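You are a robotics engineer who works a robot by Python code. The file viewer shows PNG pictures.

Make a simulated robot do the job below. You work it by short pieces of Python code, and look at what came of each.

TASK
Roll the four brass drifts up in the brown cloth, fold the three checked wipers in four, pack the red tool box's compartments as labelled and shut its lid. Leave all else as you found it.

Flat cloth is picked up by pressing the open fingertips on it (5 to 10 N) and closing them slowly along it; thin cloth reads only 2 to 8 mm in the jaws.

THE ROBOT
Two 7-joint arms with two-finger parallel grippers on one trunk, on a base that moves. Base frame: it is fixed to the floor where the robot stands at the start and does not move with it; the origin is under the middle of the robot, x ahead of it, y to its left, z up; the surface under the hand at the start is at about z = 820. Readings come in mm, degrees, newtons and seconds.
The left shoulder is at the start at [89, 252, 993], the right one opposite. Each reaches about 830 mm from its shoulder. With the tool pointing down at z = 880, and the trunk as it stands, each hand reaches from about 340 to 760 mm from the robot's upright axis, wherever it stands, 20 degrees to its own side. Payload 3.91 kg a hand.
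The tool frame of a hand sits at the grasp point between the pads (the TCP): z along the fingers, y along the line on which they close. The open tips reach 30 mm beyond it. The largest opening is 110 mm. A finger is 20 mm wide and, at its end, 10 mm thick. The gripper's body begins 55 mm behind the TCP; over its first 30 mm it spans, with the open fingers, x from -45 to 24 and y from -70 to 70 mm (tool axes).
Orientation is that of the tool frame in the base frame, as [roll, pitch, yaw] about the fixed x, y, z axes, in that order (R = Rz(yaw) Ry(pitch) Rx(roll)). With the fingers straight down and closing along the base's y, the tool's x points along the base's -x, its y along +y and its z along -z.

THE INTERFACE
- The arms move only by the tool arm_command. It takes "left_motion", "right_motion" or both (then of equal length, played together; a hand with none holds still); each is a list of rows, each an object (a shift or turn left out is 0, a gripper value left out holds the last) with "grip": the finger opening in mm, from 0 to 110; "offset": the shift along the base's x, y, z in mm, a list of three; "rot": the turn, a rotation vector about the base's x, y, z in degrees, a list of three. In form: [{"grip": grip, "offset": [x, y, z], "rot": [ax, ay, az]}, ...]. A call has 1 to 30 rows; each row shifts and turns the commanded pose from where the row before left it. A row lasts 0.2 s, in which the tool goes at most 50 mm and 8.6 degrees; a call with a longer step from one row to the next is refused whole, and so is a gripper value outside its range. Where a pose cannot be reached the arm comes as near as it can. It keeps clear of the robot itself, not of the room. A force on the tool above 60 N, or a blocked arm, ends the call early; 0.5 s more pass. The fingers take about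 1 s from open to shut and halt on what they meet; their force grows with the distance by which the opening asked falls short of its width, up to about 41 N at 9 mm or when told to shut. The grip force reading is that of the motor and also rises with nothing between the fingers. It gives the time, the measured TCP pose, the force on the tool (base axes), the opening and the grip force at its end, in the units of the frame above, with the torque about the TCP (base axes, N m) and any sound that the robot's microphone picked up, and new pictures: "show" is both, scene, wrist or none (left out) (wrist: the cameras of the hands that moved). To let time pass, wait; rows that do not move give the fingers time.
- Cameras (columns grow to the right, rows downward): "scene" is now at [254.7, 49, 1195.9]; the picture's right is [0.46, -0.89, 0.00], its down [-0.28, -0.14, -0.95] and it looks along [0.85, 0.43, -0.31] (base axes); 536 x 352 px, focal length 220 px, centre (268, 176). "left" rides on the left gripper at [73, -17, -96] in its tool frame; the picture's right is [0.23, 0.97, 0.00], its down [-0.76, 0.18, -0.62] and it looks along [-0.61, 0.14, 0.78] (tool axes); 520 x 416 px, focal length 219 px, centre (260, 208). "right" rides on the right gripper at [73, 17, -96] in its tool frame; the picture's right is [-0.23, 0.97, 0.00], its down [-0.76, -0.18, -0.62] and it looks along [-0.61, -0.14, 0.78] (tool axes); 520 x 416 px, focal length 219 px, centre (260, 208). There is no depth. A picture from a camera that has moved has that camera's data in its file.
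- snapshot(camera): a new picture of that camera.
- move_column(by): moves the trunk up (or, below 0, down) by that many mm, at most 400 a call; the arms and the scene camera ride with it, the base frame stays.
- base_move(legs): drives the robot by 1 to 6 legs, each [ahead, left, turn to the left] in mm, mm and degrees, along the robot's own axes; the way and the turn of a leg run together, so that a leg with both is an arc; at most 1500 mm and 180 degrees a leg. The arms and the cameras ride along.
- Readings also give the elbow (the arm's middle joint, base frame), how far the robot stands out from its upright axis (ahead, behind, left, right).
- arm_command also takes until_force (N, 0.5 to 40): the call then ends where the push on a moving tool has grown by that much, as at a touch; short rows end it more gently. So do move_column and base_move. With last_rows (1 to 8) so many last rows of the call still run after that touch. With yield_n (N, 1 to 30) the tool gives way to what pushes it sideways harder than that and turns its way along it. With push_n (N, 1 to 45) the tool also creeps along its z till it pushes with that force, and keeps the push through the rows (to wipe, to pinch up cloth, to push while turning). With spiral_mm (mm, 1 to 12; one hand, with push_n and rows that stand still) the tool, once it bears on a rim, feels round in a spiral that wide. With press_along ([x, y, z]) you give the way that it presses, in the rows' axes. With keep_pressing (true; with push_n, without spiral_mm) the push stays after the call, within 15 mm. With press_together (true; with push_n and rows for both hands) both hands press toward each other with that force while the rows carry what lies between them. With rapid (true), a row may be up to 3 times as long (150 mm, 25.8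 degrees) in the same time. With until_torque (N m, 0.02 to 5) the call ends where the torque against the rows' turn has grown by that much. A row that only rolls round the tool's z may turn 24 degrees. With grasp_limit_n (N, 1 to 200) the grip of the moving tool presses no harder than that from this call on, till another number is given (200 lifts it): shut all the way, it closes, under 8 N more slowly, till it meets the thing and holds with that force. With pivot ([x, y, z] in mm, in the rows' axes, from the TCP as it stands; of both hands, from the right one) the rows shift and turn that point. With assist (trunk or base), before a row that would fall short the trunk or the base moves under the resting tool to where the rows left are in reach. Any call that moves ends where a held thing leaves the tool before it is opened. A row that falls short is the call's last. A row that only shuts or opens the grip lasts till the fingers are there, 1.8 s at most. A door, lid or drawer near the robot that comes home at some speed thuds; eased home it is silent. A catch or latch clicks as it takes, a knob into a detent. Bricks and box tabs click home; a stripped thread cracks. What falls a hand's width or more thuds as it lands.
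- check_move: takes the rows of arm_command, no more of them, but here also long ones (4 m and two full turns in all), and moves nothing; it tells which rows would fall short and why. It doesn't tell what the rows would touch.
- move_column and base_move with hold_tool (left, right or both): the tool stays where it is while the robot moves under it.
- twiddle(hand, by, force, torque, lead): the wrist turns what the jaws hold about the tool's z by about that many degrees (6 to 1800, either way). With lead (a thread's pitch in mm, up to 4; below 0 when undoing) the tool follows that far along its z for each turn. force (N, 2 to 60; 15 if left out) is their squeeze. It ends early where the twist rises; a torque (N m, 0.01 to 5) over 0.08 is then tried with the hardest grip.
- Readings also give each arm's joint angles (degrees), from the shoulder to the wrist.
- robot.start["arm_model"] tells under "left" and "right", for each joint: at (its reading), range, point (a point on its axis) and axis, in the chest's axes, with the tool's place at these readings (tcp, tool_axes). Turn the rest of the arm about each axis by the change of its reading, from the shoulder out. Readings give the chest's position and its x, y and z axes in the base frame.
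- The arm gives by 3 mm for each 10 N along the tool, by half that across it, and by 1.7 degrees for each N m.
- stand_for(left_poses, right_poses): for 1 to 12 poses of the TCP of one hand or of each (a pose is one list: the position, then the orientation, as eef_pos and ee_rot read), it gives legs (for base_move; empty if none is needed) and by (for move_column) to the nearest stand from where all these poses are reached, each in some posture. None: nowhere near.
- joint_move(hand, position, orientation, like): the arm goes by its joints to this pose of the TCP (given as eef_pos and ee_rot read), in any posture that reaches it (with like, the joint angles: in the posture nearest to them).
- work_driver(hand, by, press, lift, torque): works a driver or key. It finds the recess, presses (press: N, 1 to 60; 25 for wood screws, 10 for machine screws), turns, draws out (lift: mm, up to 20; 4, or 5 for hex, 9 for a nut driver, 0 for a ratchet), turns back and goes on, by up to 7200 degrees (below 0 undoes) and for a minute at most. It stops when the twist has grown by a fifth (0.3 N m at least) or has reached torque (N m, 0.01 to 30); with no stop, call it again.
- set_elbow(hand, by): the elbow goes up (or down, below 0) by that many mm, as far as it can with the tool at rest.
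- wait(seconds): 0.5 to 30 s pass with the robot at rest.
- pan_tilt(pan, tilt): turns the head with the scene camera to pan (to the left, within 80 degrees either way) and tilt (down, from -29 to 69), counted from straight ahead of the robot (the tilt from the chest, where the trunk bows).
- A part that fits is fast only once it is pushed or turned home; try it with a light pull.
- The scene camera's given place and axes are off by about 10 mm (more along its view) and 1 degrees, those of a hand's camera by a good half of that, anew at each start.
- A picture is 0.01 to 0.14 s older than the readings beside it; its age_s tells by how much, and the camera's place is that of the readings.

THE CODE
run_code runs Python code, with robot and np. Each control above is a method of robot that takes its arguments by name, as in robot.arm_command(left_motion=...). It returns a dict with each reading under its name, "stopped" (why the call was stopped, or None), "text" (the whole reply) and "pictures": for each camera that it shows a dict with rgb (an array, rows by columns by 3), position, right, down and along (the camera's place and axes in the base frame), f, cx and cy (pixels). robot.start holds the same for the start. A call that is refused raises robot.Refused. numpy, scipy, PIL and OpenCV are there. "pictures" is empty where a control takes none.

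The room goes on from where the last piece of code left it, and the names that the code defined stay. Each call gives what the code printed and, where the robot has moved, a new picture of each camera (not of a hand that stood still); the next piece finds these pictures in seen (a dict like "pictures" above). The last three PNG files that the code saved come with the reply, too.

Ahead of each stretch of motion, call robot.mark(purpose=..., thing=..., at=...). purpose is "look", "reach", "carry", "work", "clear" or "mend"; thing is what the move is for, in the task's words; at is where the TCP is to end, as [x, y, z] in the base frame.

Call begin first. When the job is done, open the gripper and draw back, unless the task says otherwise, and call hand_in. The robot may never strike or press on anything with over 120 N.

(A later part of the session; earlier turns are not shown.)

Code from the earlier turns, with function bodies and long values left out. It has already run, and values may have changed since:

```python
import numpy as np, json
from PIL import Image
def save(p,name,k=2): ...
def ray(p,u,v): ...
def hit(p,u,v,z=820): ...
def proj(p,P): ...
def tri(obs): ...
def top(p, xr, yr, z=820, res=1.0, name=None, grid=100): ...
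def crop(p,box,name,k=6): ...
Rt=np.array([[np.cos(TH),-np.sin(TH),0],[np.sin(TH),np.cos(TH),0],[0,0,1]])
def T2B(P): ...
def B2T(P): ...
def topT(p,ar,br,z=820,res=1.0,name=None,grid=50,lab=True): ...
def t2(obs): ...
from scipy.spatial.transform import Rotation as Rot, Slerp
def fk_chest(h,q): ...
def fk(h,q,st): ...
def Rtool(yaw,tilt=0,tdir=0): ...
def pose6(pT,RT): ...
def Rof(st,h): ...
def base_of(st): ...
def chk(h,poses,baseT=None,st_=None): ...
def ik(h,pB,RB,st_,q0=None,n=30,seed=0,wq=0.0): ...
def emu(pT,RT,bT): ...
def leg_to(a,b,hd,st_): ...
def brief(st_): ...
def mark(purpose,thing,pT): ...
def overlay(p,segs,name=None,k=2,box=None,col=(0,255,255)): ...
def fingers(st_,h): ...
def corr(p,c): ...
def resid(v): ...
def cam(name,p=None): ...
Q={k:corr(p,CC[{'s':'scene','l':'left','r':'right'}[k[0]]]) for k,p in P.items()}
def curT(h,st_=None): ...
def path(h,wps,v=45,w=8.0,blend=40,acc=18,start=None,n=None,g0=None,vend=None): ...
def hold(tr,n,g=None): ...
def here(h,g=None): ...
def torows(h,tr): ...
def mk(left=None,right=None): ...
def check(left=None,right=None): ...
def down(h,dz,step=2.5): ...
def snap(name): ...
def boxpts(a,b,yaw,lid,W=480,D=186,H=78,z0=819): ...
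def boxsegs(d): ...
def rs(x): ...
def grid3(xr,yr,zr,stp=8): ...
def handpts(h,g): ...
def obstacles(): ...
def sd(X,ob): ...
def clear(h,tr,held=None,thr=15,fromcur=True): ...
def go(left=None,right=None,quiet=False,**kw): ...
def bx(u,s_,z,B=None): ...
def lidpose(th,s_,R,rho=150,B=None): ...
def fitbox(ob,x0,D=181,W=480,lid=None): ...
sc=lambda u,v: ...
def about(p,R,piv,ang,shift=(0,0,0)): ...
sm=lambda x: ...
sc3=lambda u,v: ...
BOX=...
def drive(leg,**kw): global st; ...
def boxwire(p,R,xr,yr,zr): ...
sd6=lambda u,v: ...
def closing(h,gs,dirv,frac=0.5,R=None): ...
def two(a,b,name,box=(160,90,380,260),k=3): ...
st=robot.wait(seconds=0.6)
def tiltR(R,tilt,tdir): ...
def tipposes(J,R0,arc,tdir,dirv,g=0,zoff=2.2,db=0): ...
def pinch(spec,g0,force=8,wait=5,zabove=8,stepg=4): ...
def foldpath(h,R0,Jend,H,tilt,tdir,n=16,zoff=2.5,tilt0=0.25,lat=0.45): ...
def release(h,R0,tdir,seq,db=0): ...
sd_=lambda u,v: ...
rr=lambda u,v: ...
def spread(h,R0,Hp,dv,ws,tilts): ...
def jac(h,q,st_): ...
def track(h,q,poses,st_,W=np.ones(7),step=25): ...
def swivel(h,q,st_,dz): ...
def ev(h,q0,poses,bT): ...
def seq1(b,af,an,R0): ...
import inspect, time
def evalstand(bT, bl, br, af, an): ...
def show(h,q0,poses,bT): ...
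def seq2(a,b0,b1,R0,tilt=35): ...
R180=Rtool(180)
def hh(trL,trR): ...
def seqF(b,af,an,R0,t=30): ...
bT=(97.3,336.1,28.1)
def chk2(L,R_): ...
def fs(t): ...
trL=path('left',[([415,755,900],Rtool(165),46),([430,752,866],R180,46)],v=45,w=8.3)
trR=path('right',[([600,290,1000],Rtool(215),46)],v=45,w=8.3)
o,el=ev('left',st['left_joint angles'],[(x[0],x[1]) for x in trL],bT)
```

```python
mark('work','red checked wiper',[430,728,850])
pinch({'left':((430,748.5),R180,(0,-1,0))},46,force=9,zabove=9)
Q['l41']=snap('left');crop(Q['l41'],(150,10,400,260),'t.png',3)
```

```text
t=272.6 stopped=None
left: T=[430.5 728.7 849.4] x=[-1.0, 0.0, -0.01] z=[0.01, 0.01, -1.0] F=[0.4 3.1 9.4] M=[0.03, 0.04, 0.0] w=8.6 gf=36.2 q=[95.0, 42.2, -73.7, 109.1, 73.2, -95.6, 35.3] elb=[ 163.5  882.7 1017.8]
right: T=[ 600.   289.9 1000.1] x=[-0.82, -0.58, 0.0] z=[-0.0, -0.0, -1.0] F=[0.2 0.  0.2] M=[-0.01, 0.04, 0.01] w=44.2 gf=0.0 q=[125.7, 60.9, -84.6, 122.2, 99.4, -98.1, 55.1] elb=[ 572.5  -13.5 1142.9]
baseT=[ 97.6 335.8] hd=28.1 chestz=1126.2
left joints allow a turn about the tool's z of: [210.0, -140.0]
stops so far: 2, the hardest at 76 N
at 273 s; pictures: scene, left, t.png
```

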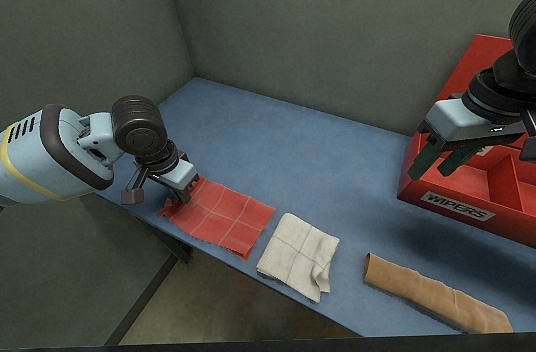

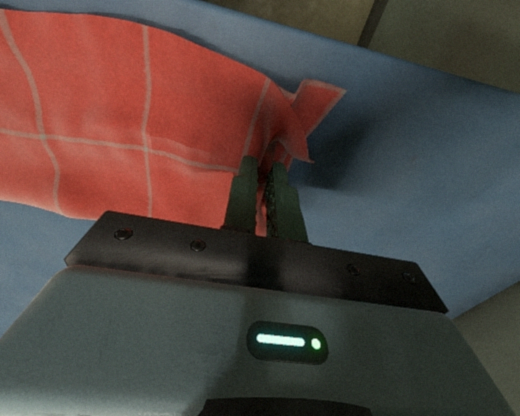

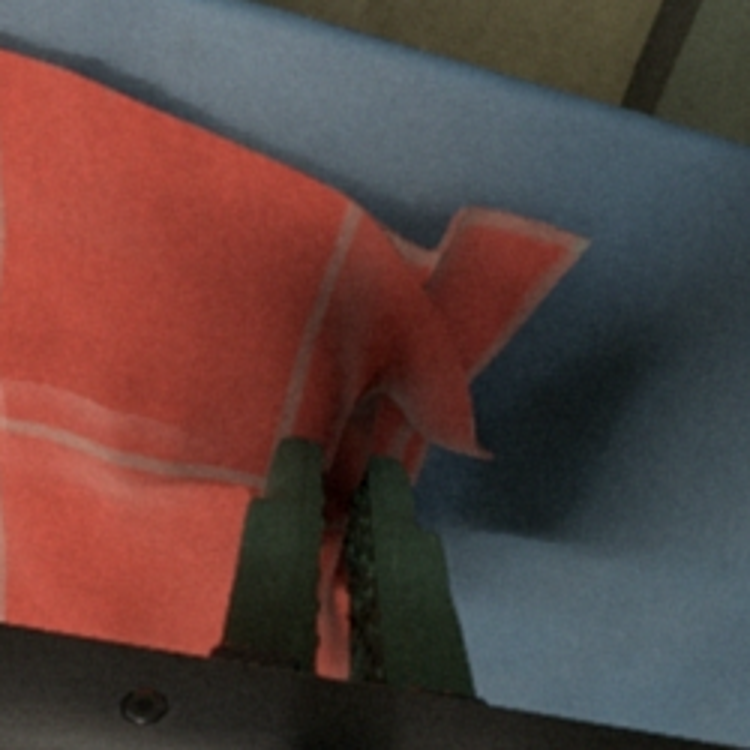

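```python
trL=here('left',0)+foldpath('left',R180,[433,582,831],58,31,90)
clear('left',trL,thr=10);print(min(hh(trL,here('right'))))
if check(left=trL):
    mark('work','red checked wiper',trL[-1][0])
    go(left=trL)
    Q['s38']=snap('scene');Q['l42']=snap('left')
    ims=[topT(Q[k],(340,530),(480,700),z=826,res=0.4,grid=20) for k in ['s38','l42']]
    Image.fromarray(np.hstack(ims)).save('t.png');crop(Q['l42'],(130,10,380,260),'l.png',3)
```

```text
left clearance: {'fing-table': (1.3, 1)}
92
rows 17 every row is in reach
t=276.4 stopped=None
left: T=[432.2 565.1 854.9] x=[-1.0, -0.0, 0.0] z=[-0.0, 0.51, -0.86] F=[-0.8  0.4  0.5] M=[-0.04, -0.11, -0.04] w=8.2 gf=34.9 q=[124.2, 3.3, -112.6, 108.9, 81.8, -96.8, 77.8] elb=[ 338.5  737.  1138.9]
right: T=[ 600.2  290.  1000.3] x=[-0.82, -0.58, 0.0] z=[-0.0, -0.0, -1.0] F=[ 0.4 -0.   0.1] M=[0.0, 0.06, 0.0] w=44.2 gf=0.1 q=[125.9, 60.9, -84.9, 122.2, 99.4, -98.0, 55.1] elb=[ 572.6  -13.1 1143.9]
baseT=[ 97.6 335.8] hd=28.1 chestz=1126.8
left joints allow a turn about the tool's z of: [250.0, -100.0]
stops so far: 2, the hardest at 76 N
at 276 s; pictures: scene, left, t.png, l.png
```

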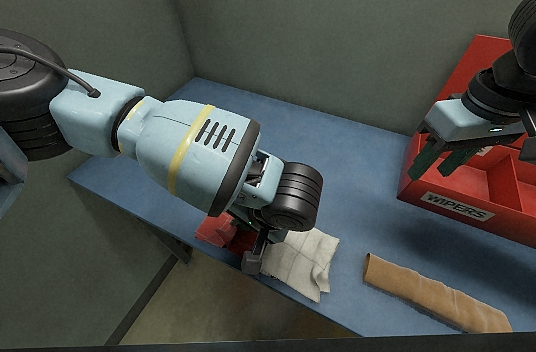

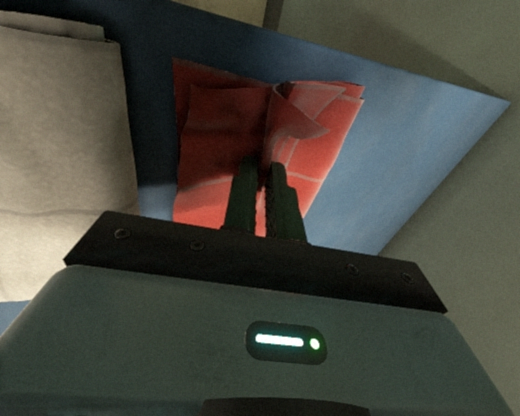

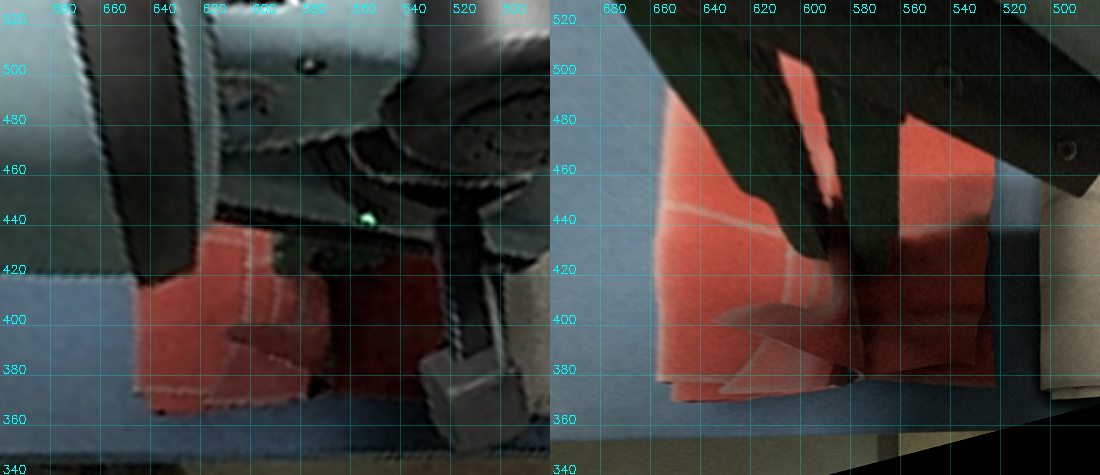

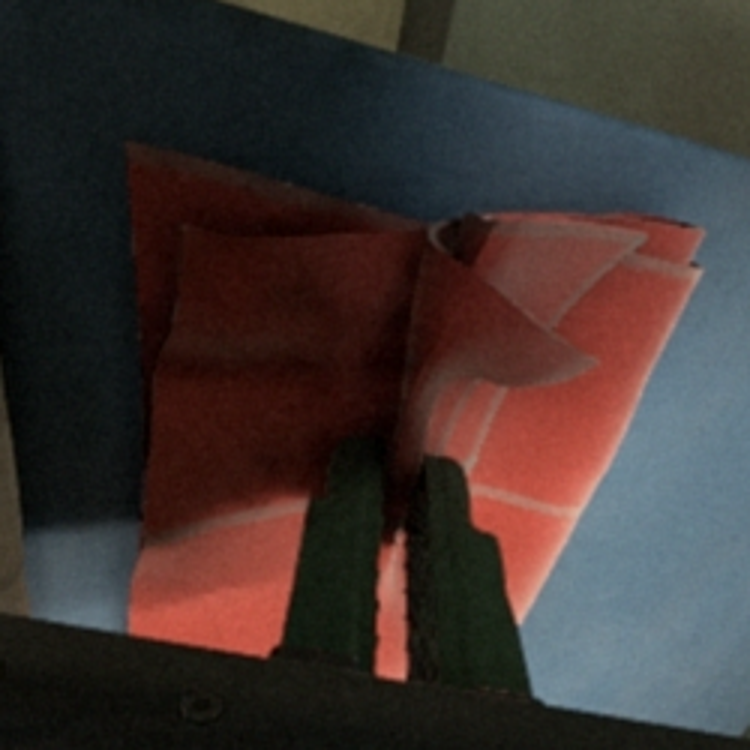

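```python
SEQ4=[(0,14,31,0),(1,16,31,18),(5,21,31,26),(14,32,30,26),(17,44,24,26),(7,53,16,22),(-12,55,8,17),(-30,53,2,13),(-37,51,0,13)]
trL=release('left',R180,90,SEQ4)
clear('left',trL,thr=10)
if check(left=trL):
    mark('work','red checked wiper',trL[-1][0])
    go(left=trL)
    Q['s39']=snap('scene');Q['l43']=snap('left')
    ims=[topT(Q[k],(340,530),(480,700),z=826,res=0.4,grid=20) for k in ['s39','l43']]
    Image.fromarray(np.hstack(ims)).save('t.png');crop(Q['l43'],(110,20,360,250),'l.png',4)
```

```text
left clearance: {'fing-table': (5.7, 2)}
rows 9 every row is in reach
t=278.7 stopped=None
left: T=[432.1 617.2 899.2] x=[-1.0, 0.01, -0.0] z=[0.0, 0.01, -1.0] F=[-0.   0.8  0.5] M=[-0.11, -0.05, -0.02] w=13.2 gf=0.1 q=[122.4, 30.0, -99.7, 115.3, 89.7, -81.8, 56.6] elb=[ 240.7  855.  1133.9]
right: T=[ 600.2  289.9 1000.2] x=[-0.82, -0.58, 0.0] z=[-0.0, -0.0, -1.0] F=[ 0.4 -0.3  0.1] M=[0.01, 0.07, 0.0] w=44.2 gf=0.1 q=[125.7, 60.9, -85.0, 122.2, 99.3, -97.9, 55.0] elb=[ 572.6  -13.1 1143.9]
baseT=[ 97.6 335.8] hd=28.1 chestz=1127.3
left joints allow a turn about the tool's z of: [220.0, -110.0]
stops so far: 2, the hardest at 76 N
at 279 s; pictures: scene, left, t.png, l.png
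```

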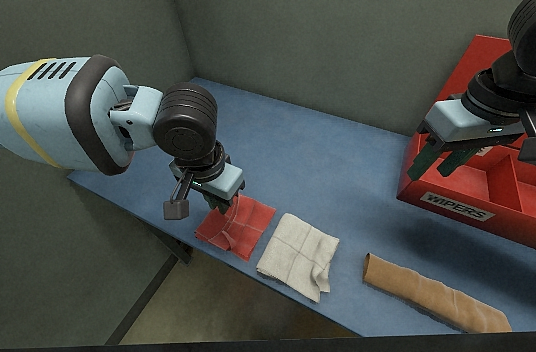

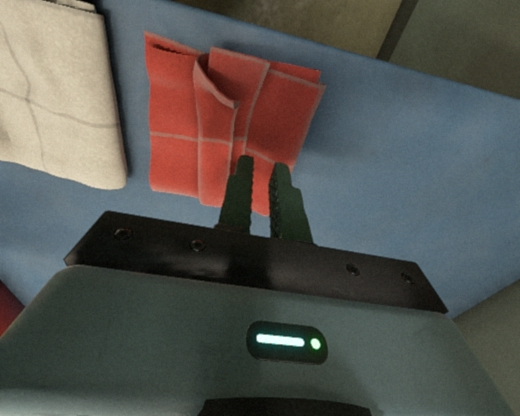

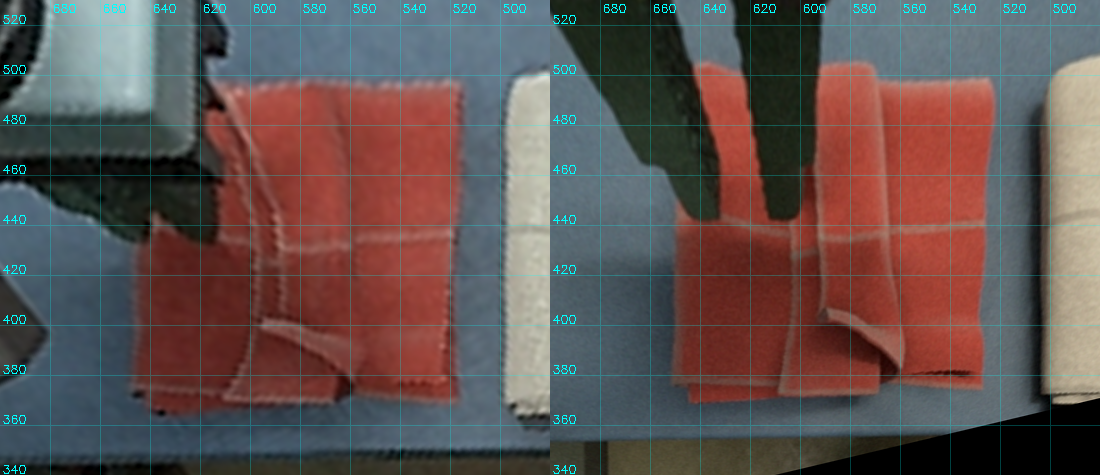

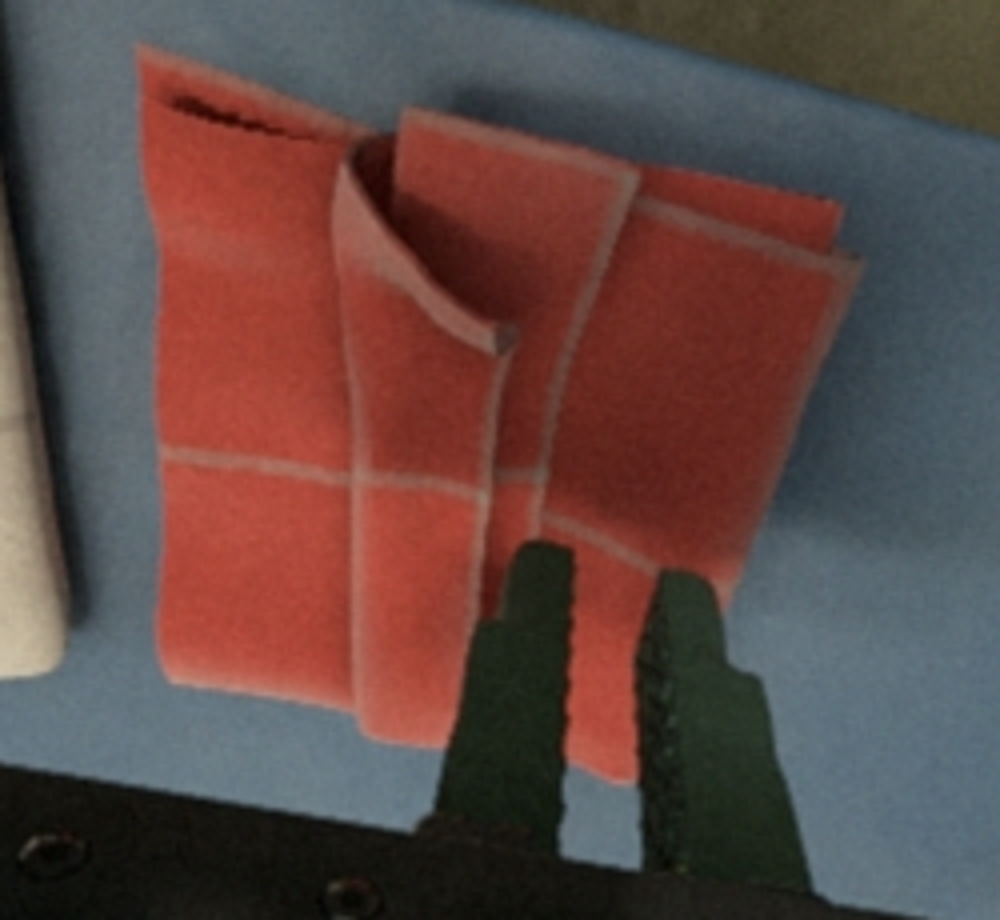

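```python
q=np.array([434,623,857.])
tr=path('left',[(q+[0,0,15],R180,13),(q,R180,13)],v=25)
mark('work','red checked wiper',[434,578,856])
go(left=tr,quiet=True)
go(left=[(q,R180,13)]*5,push_n=4,quiet=False)
Q['l44']=snap('left');crop(Q['l44'],(110,20,360,250),'l.png',4)
```

```text
t=281.0 stopped=None
left: T=[434.7 622.7 852. ] x=[-1.0, -0.01, -0.0] z=[0.0, -0.0, -1.0] F=[-0.3  1.3  5.4] M=[-0.07, -0.01, 0.01] w=13.2 gf=0.1 q=[117.3, 30.1, -102.3, 113.3, 83.9, -78.4, 56.0] elb=[ 240.9  854.8 1106.1]
right: T=[ 600.1  290.  1000.4] x=[-0.82, -0.58, 0.0] z=[-0.0, -0.0, -1.0] F=[ 0.5 -0.2  0.1] M=[-0.01, 0.09, 0.01] w=44.2 gf=0.0 q=[125.8, 60.9, -85.0, 122.2, 99.3, -97.9, 55.0] elb=[ 572.6  -13.1 1143.9]
baseT=[ 97.6 335.8] hd=28.1 chestz=1127.2
left joints allow a turn about the tool's z of: [220.0, -120.0]
stops so far: 2, the hardest at 76 N
at 281 s; pictures: scene, left, l.png
```

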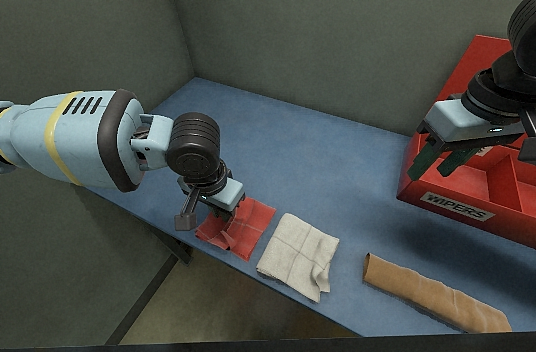

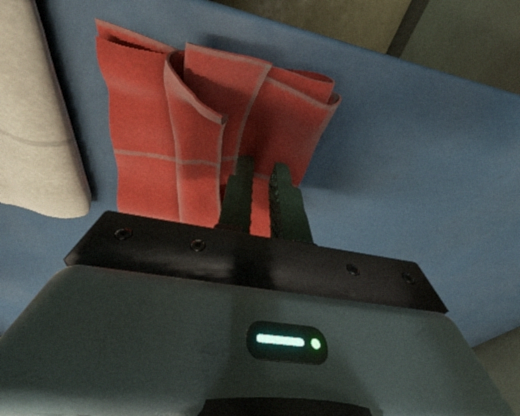

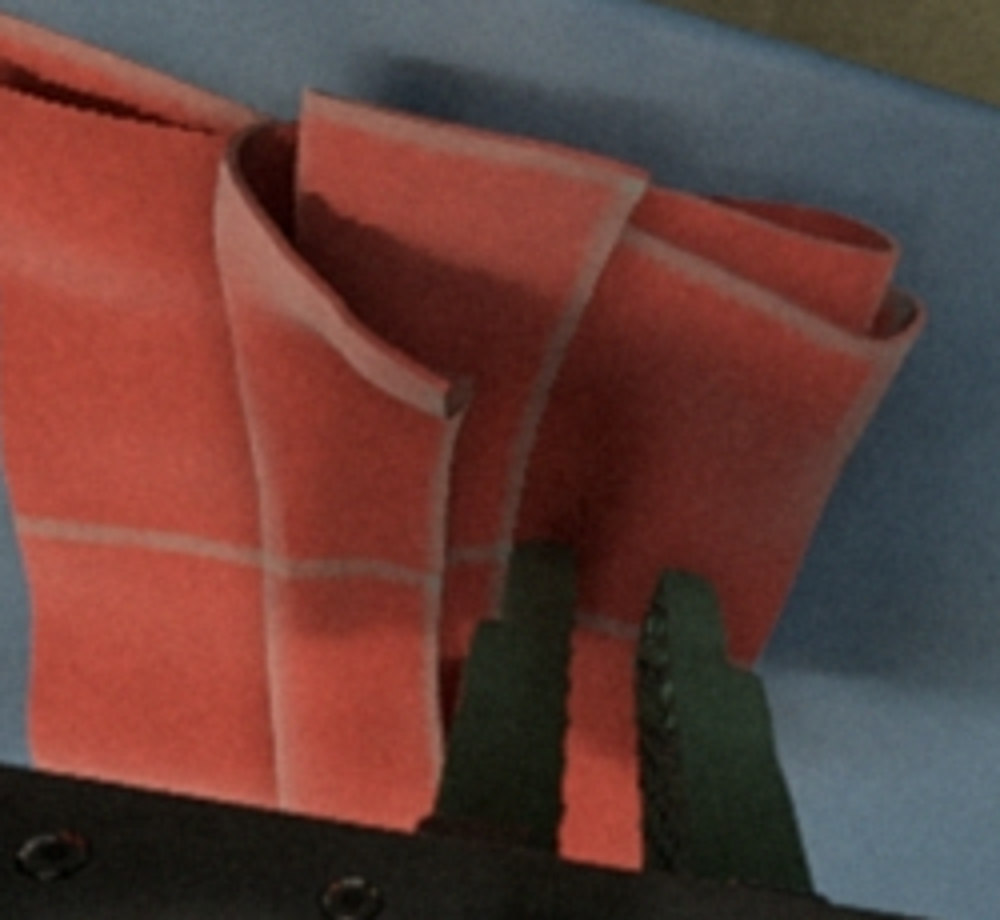

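```python
pL,RL_=curT('left');Hp=pL+30*RL_[:,2]+[0,16.5,0]
WS=[18,24,31,39,47,55,63,71,79,87,95,102];TS=[0.5,1.2,2,2.7,3.2,3.6,3.9,4.1,4.3,4.5,4.7,4.8]
tr=spread('left',R180,Hp,(0,-1,0),WS,TS)
print(np.round(tr[0][0]),np.round(tr[-1][0]))
go(left=tr,push_n=3.5)
Q['l45']=snap('left');Q['s40']=snap('scene');crop(Q['l45'],(110,20,400,250),'l.png',4)
ims=[topT(Q[k],(340,530),(480,700),z=826,res=0.4,grid=20) for k in ['s40','l45']]
Image.fromarray(np.hstack(ims)).save('t.png')
```

```text
[435. 620. 852.] [435. 581. 857.]
t=283.7 stopped=None
left: T=[434.5 581.1 856.2] x=[-1.0, 0.01, 0.01] z=[-0.01, -0.08, -1.0] F=[-0.3  2.1  3.7] M=[0.08, -0.02, 0.0] w=102.0 gf=0.5 q=[115.7, 26.5, -99.8, 113.4, 85.9, -77.3, 58.7] elb=[ 256.9  841.2 1098.1]
right: T=[ 600.2  290.  1000.3] x=[-0.82, -0.58, 0.0] z=[-0.0, -0.0, -1.0] F=[0.4 0.2 0. ] M=[-0.04, 0.05, 0.01] w=44.2 gf=0.1 q=[125.8, 60.9, -85.0, 122.2, 99.3, -97.9, 55.0] elb=[ 572.6  -13.1 1143.9]
baseT=[ 97.6 335.8] hd=28.1 chestz=1127.1
left joints allow a turn about the tool's z of: [230.0, -110.0]
stops so far: 2, the hardest at 76 N
at 284 s; pictures: scene, left, l.png, t.png
```

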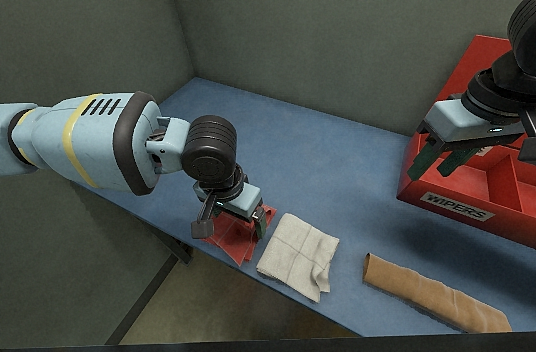

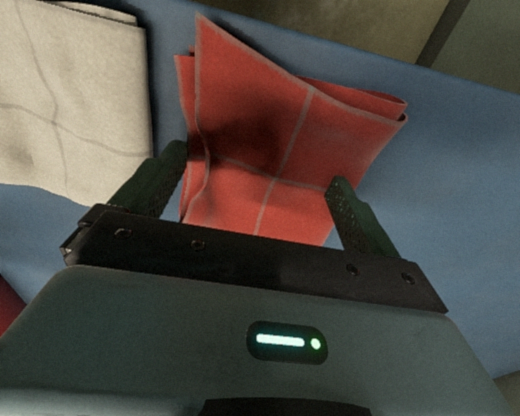

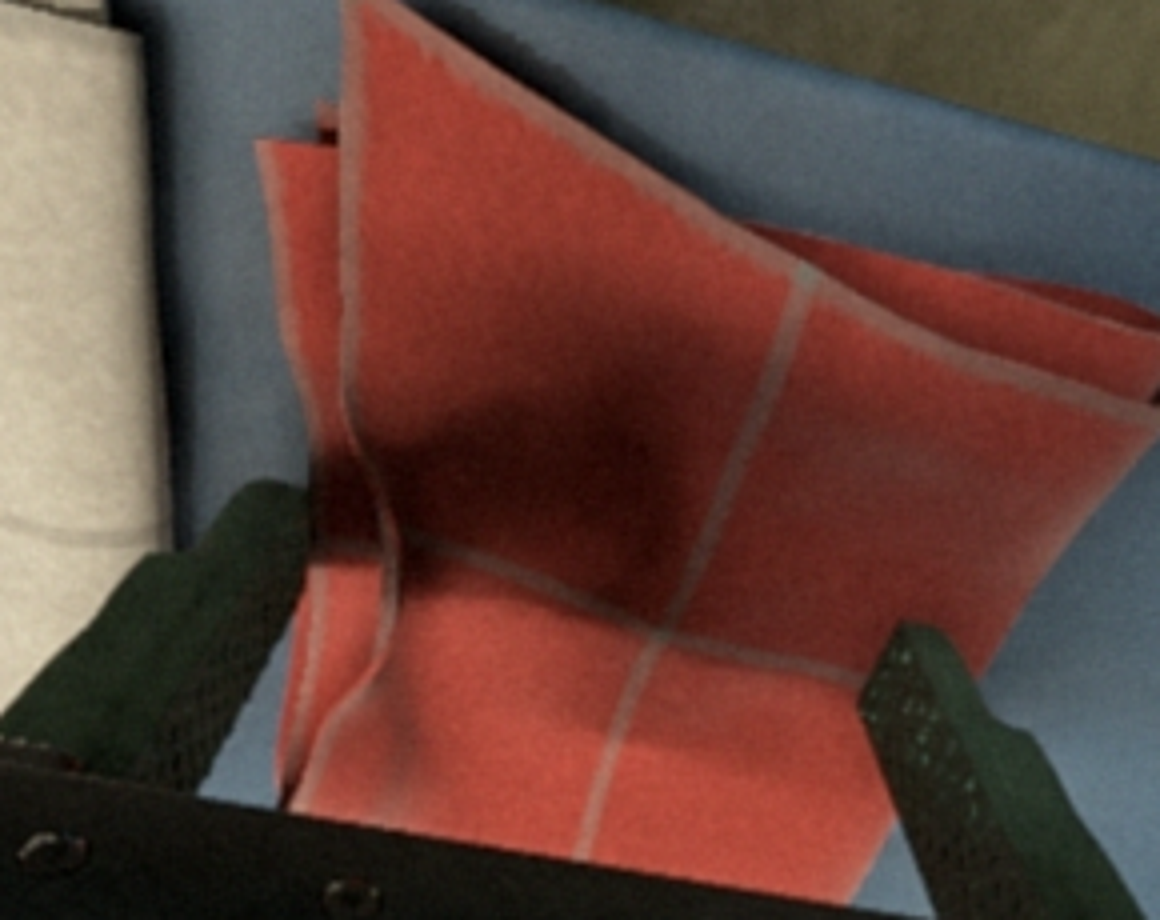

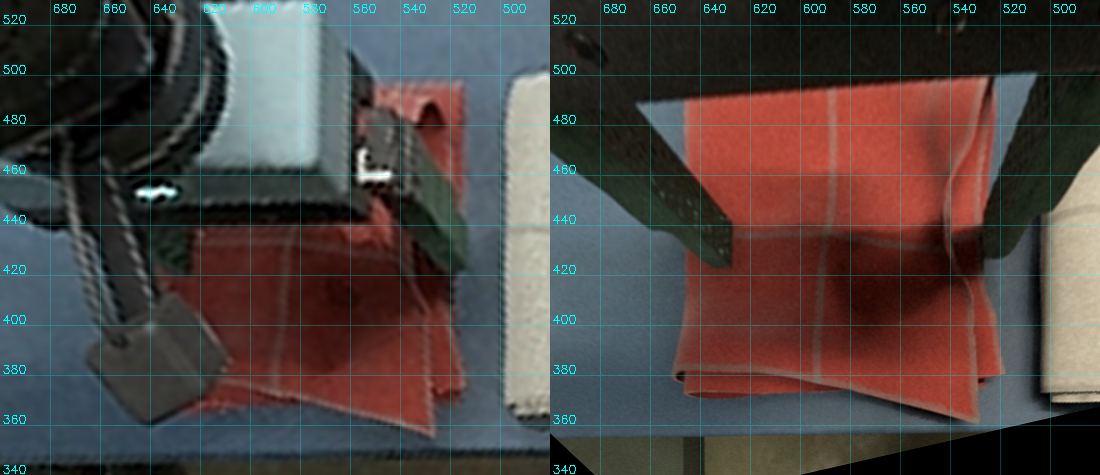

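```python
pL,RL_=curT('left')
trL=path('left',[(pL+[0,4,45],R180,102),([370,820,990],Rtool(165),60)],v=48,acc=22)
trR=path('right',[([440,590,925],Rtool(184),46),([434,616,873],R180,46)],v=34,acc=10)
print(len(trL),len(trR),hh(trL,trR));clear('left',trL);clear('right',trR)
o,el=ev('left',st['left_joint angles'],[(x[0],x[1]) for x in trL],bT);print('elbow b max',el[:,1].max(),min(x[2] for x in o),np.round(el[-1]))
o2,el2=ev('right',st['right_joint angles'],[(x[0],x[1]) for x in trR],bT);print(np.round(o2[-1][0]),min(x[2] for x in o2))
if check(left=trL,right=trR) and el[:,1].max()<935 and min(hh(trL,trR))>25:
    mark('reach','folded red wiper',[434,616,853])
    go(left=trL,right=trR)
    Q['r42']=snap('right');Q['s41']=snap('scene')
    a_=topT(Q['r42'],(345,515),(490,690),z=828,res=0.3,grid=10);b_=topT(Q['s41'],(345,515),(490,690),z=828,res=0.3,grid=20)
    Image.fromarray(np.hstack([a_,b_])).save('t.png')
```

```text
9 16 [199, 181, 185, 191, 199, 208, 218, 214, 192, 160, 129, 99, 80, 79, 79, 77]
left clearance: {}
right clearance: {}
elbow b max 919.8157216005976 21.220197096818453 [  79.  920. 1156.]
[115.  -1. -96.  89.  87. -84. 118.] 17.34790399304464
rows 16 every row is in reach
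t=287.4 stopped=None
left: T=[370.5 819.1 989.5] x=[-0.97, 0.26, 0.0] z=[-0.0, -0.0, -1.0] F=[-0.4  0.1  0.4] M=[0.0, -0.05, 0.0] w=61.4 gf=0.0 q=[130.7, 59.8, -93.7, 111.9, 98.4, -94.2, 9.3] elb=[  79.3  917.3 1154.1]
right: T=[434.3 616.1 873.2] x=[-1.0, -0.0, -0.0] z=[-0.0, -0.01, -1.0] F=[ 0.3 -0.2  0.2] M=[0.01, 0.06, 0.0] w=44.2 gf=0.0 q=[115.4, -1.6, -95.4, 88.2, 87.1, -84.9, 118.2] elb=[ 551.7  333.8 1094. ]
baseT=[ 97.6 335.8] hd=28.1 chestz=1124.5
left joints allow a turn about the tool's z of: [180.0, -160.0]
right joints allow a turn about the tool's z of: [50.0, -290.0]
stops so far: 2, the hardest at 76 N
at 287 s; pictures: scene, right, left, t.png
```

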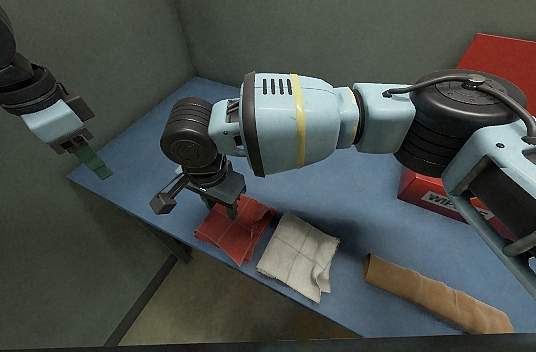

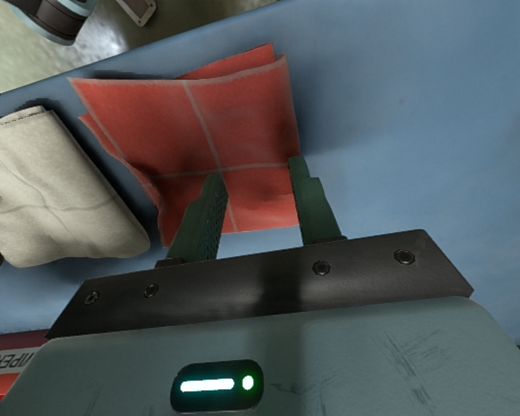

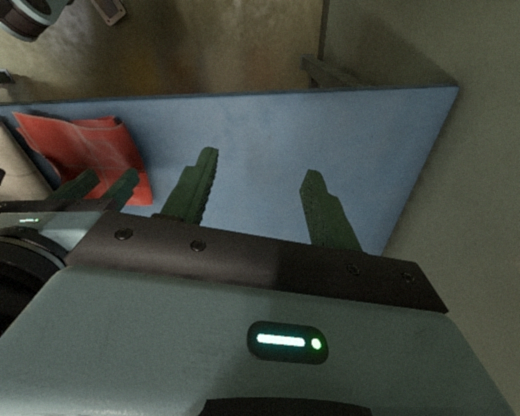

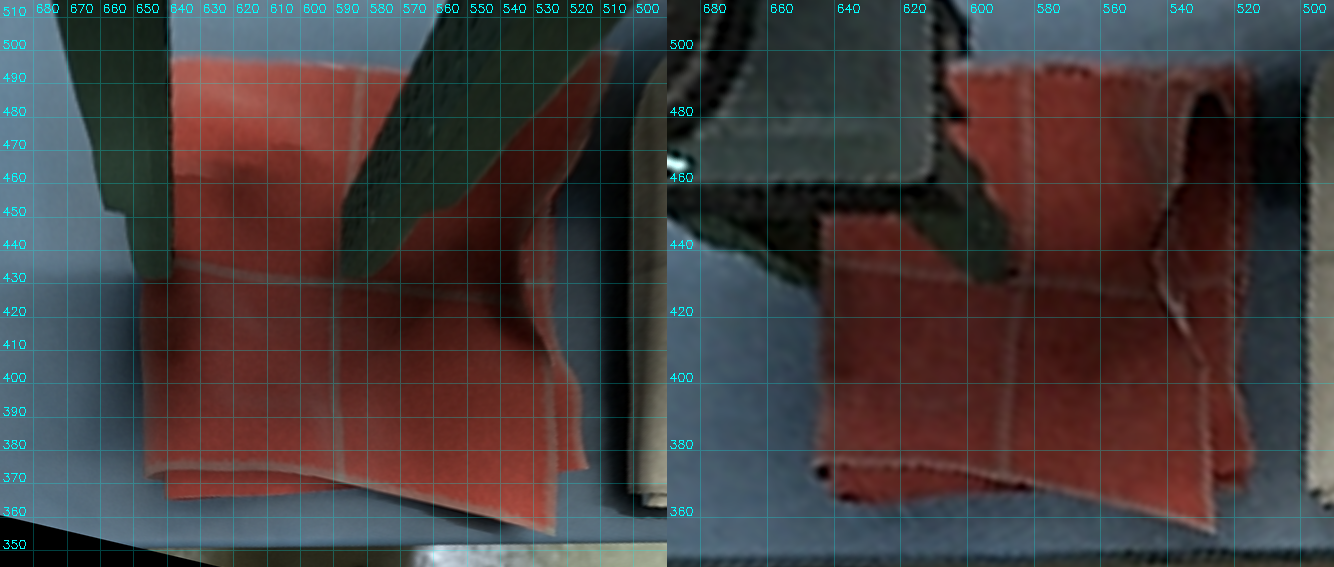

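```python
mark('reach','folded red wiper',[432,596,853])
pinch({'right':((432,616.5),R180,(0,-1,0))},46,force=9,zabove=11)
Q['r43']=snap('right');Q['l46']=snap('left');crop(Q['r43'],(50,20,370,260),'t.png',3);crop(Q['l46'],(0,90,200,240),'l.png',4)
```

```text
t=291.7 stopped=None
left: T=[369.6 819.4 989.7] x=[-0.97, 0.26, 0.0] z=[-0.0, -0.0, -1.0] F=[-0.5  0.4  0.4] M=[-0.03, -0.08, 0.0] w=61.4 gf=0.1 q=[130.7, 59.9, -93.7, 111.9, 98.4, -94.2, 9.3] elb=[  79.3  917.3 1154.1]
right: T=[432.1 596.6 852.6] x=[-1.0, 0.0, -0.0] z=[0.0, 0.01, -1.0] F=[0.2 2.4 8.9] M=[0.1, 0.07, -0.01] w=8.6 gf=40.8 q=[113.3, 1.7, -96.7, 93.6, 83.8, -83.0, 120.8] elb=[ 561.8  317.5 1080. ]
baseT=[ 97.6 335.8] hd=28.1 chestz=1124.5
right joints allow a turn about the tool's z of: [50.0, -290.0]
stops so far: 2, the hardest at 76 N
at 292 s; pictures: scene, right, t.png, l.png
```

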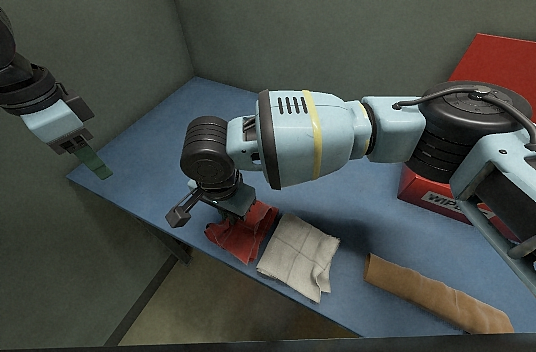

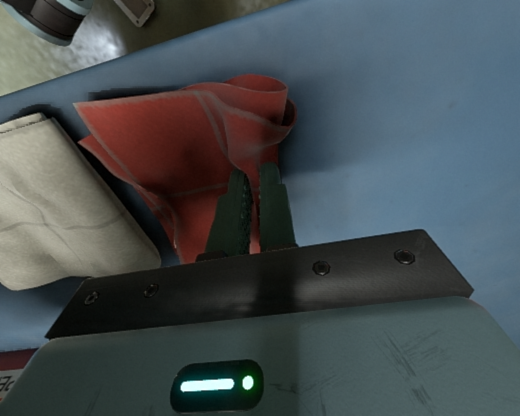

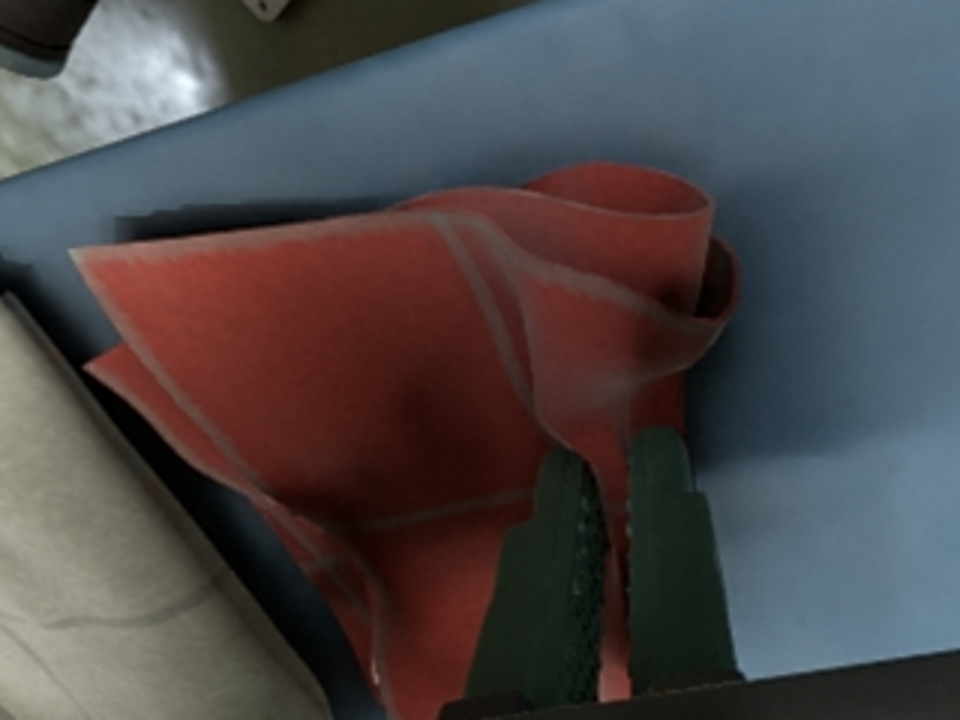

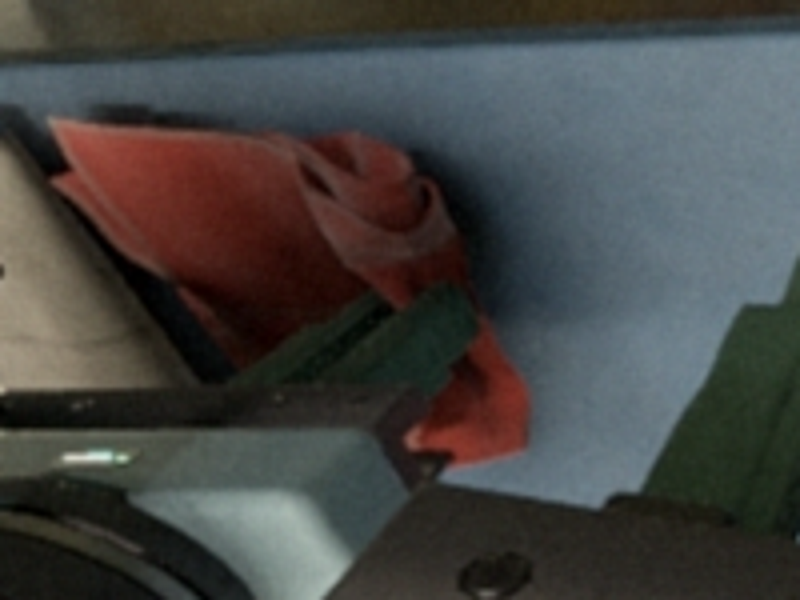

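```python
pR,_=curT('right')
tr=path('right',[(pR+[0,-8,50],R180,0),([440,560,1010],R180,0),([570,420,1045],R180,0)],v=40,acc=10,blend=50)
PK=grid3((-68,68),(-50,20),(20,135),10)
clear('right',tr[5:],held=PK,fromcur=False)
if check(right=tr):
    mark('carry','folded red wiper',[745,208,853])
    go(right=tr)
    Q['r44']=snap('right');Q['s42']=snap('scene');Q['l47']=snap('left')
    crop(Q['s42'],(250,100,450,280),'s.png',5);crop(Q['r44'],(120,40,400,260),'t.png',3)
```

```text
right clearance: {}
rows 13 every row is in reach
t=294.7 stopped=None
left: T=[369.8 819.5 989.6] x=[-0.97, 0.26, 0.0] z=[-0.0, -0.0, -1.0] F=[-0.4  0.4  0.5] M=[-0.03, -0.07, 0.0] w=61.4 gf=0.0 q=[130.5, 59.9, -93.8, 111.9, 98.3, -94.0, 9.2] elb=[  79.4  917.4 1154.9]
right: T=[ 570.   419.1 1041.7] x=[-1.0, -0.0, 0.0] z=[-0.0, -0.01, -1.0] F=[ 0.1  0.1 -0.1] M=[0.0, 0.02, -0.01] w=7.9 gf=40.4 q=[126.8, 36.5, -79.9, 109.4, 101.7, -102.1, 102.9] elb=[ 608.3  121.8 1163.2]
baseT=[ 97.6 335.8] hd=28.1 chestz=1126.2
right joints allow a turn about the tool's z of: [70.0, -270.0]
stops so far: 2, the hardest at 76 N
at 295 s; pictures: scene, right, s.png, t.png
```

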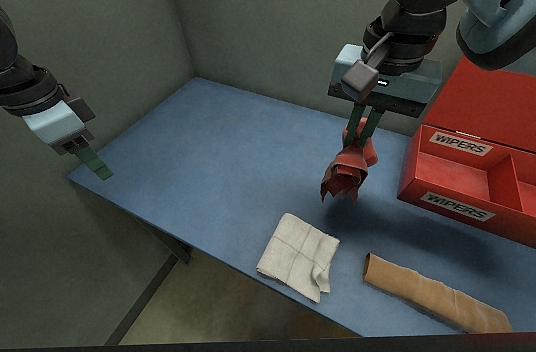

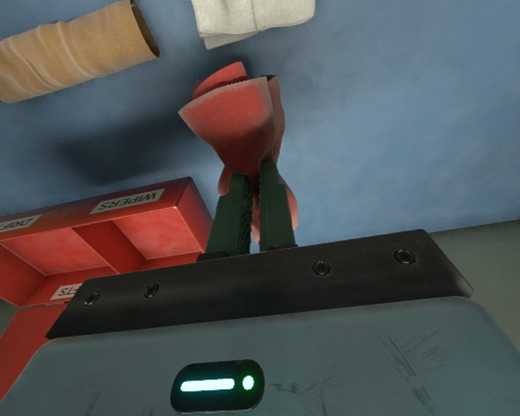

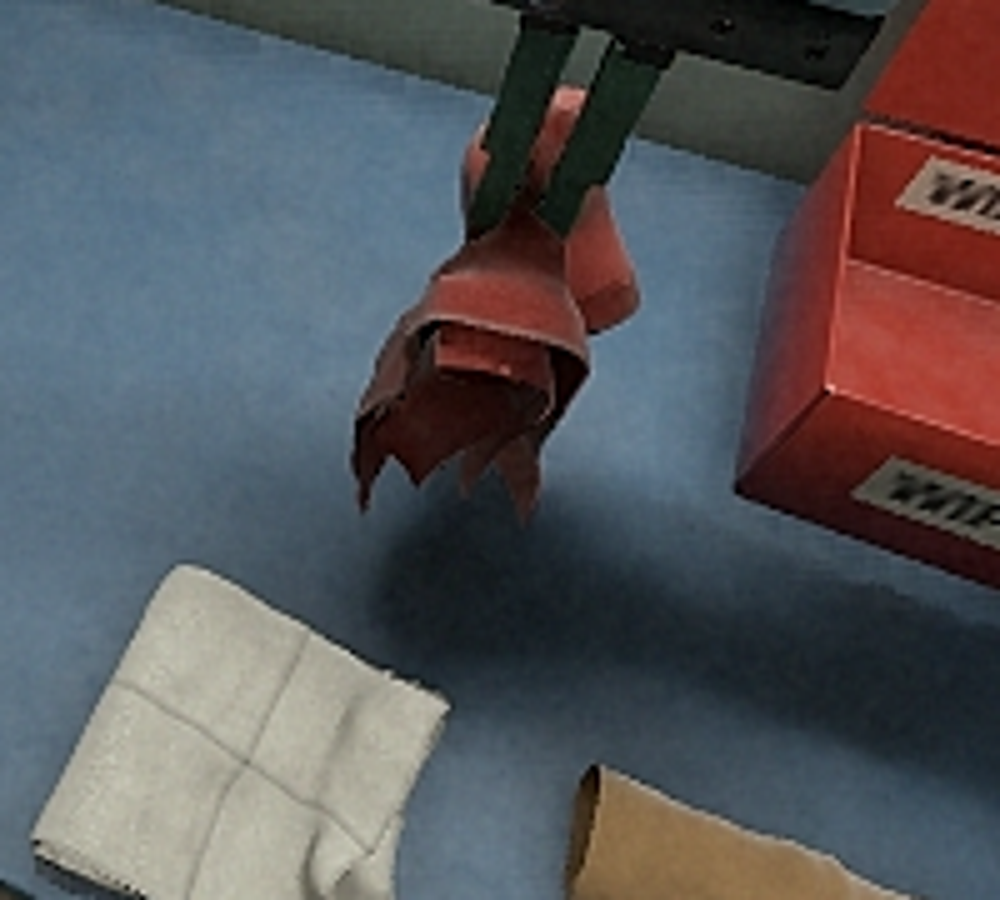

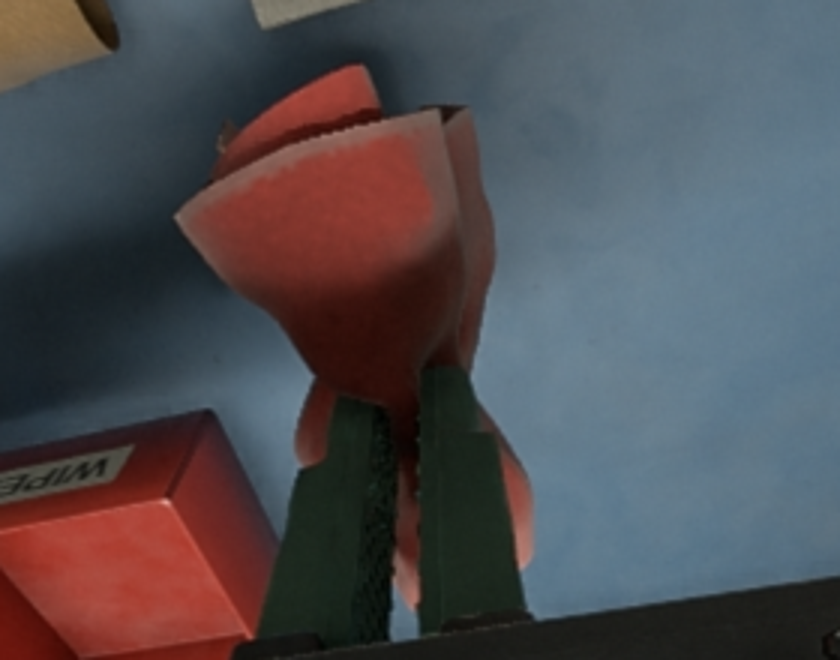

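```python
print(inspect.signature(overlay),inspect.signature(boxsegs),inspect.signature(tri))
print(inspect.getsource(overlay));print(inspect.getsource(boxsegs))
p=Q['s42'];C=B2T(p['position'])
for u,v in [(362,515),(415,487),(465,497),(527,525),(600,335),(570,88)]:
    X=B2T(hit(p,250+u/5,100+v/5,900));d=X-C
    print([np.round(C+d*(a-C[0])/d[0]) for a in (520,560,630)])
Image.fromarray(Q['l47']['rgb']).save('l.png')
```

```text
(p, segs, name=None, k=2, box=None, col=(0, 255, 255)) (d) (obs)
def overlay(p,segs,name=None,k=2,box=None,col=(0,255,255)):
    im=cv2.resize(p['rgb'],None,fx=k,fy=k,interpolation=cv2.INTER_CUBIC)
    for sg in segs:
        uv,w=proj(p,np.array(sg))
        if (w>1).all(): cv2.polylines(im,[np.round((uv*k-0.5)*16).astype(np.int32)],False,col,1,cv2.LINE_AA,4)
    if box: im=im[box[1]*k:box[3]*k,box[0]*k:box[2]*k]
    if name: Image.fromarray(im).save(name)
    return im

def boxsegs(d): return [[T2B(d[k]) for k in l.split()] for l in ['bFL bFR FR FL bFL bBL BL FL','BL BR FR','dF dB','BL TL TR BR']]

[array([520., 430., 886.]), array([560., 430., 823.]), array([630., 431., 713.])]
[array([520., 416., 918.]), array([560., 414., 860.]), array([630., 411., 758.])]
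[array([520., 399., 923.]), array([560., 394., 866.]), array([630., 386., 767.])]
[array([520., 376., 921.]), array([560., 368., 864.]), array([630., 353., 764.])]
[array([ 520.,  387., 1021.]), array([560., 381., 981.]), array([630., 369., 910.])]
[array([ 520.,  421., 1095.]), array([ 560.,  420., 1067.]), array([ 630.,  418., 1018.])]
at 295 s; pictures: l.png
```

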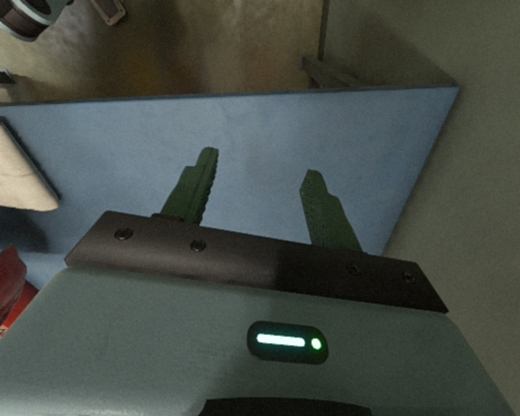

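```python
def boxlines(B=None):
    B=B or BOX;P=lambda u,s_,z:T2B(bx(u,s_,z,B))
    return [[P(0,0,897),P(0,480,897),P(181,480,897),P(181,0,897),P(0,0,897),P(0,0,819),P(0,480,819)],[P(0,198,897),P(181,198,897),P(181,198,822),P(181,0,822),P(181,0,897)]]
a_=overlay(Q['s42'],boxlines(),k=4,box=(380,100,536,260));b_=overlay(Q['r44'],boxlines(),k=4,box=(0,160,240,320))
Image.fromarray(np.hstack([a_,b_])).save('t.png')
def laypath(zf,start=None):
    w=[([690,230,1062],R180,0),([742,50,1058],R180,0),([744,35,1000],R180,0),([745,70,968],R180,0),([745,120,945],R180,0),([745,150,893],R180,0),([745,180,zf+16],R180,0),([745,208,zf+8],R180,0)]
    return w
w=laypath(853)
trA=path('right',w[:5],v=42,acc=12,blend=40,vend=14)
trB=path('right',w[5:],v=17,acc=14,blend=25,start=trA[-1][:2],g0=0)
print(len(trA),len(trB));clear('right',trA+trB,thr=25);check(right=trA+trB)
o,el=ev('right',st['right_joint angles'],[(x[0],x[1]) for x in trA+trB],bT);print(np.round(el[::3]),min(x[2] for x in o))
```

```text
17 9
right clearance: {'fing-table': (13.0, 26), 'body-lw': (19.0, 26)}
rows 26 every row is in reach
[[ 605.  114. 1162.]
 [ 591.   42. 1156.]
 [ 559.  -29. 1149.]
 [ 518.  -84. 1140.]
 [ 486. -114. 1127.]
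 [ 511.  -92. 1118.]
 [ 522.  -81. 1112.]
 [ 535.  -64. 1102.]
 [ 554.  -38. 1093.]] 4.11002721531294
at 295 s; pictures: scene, t.png
```

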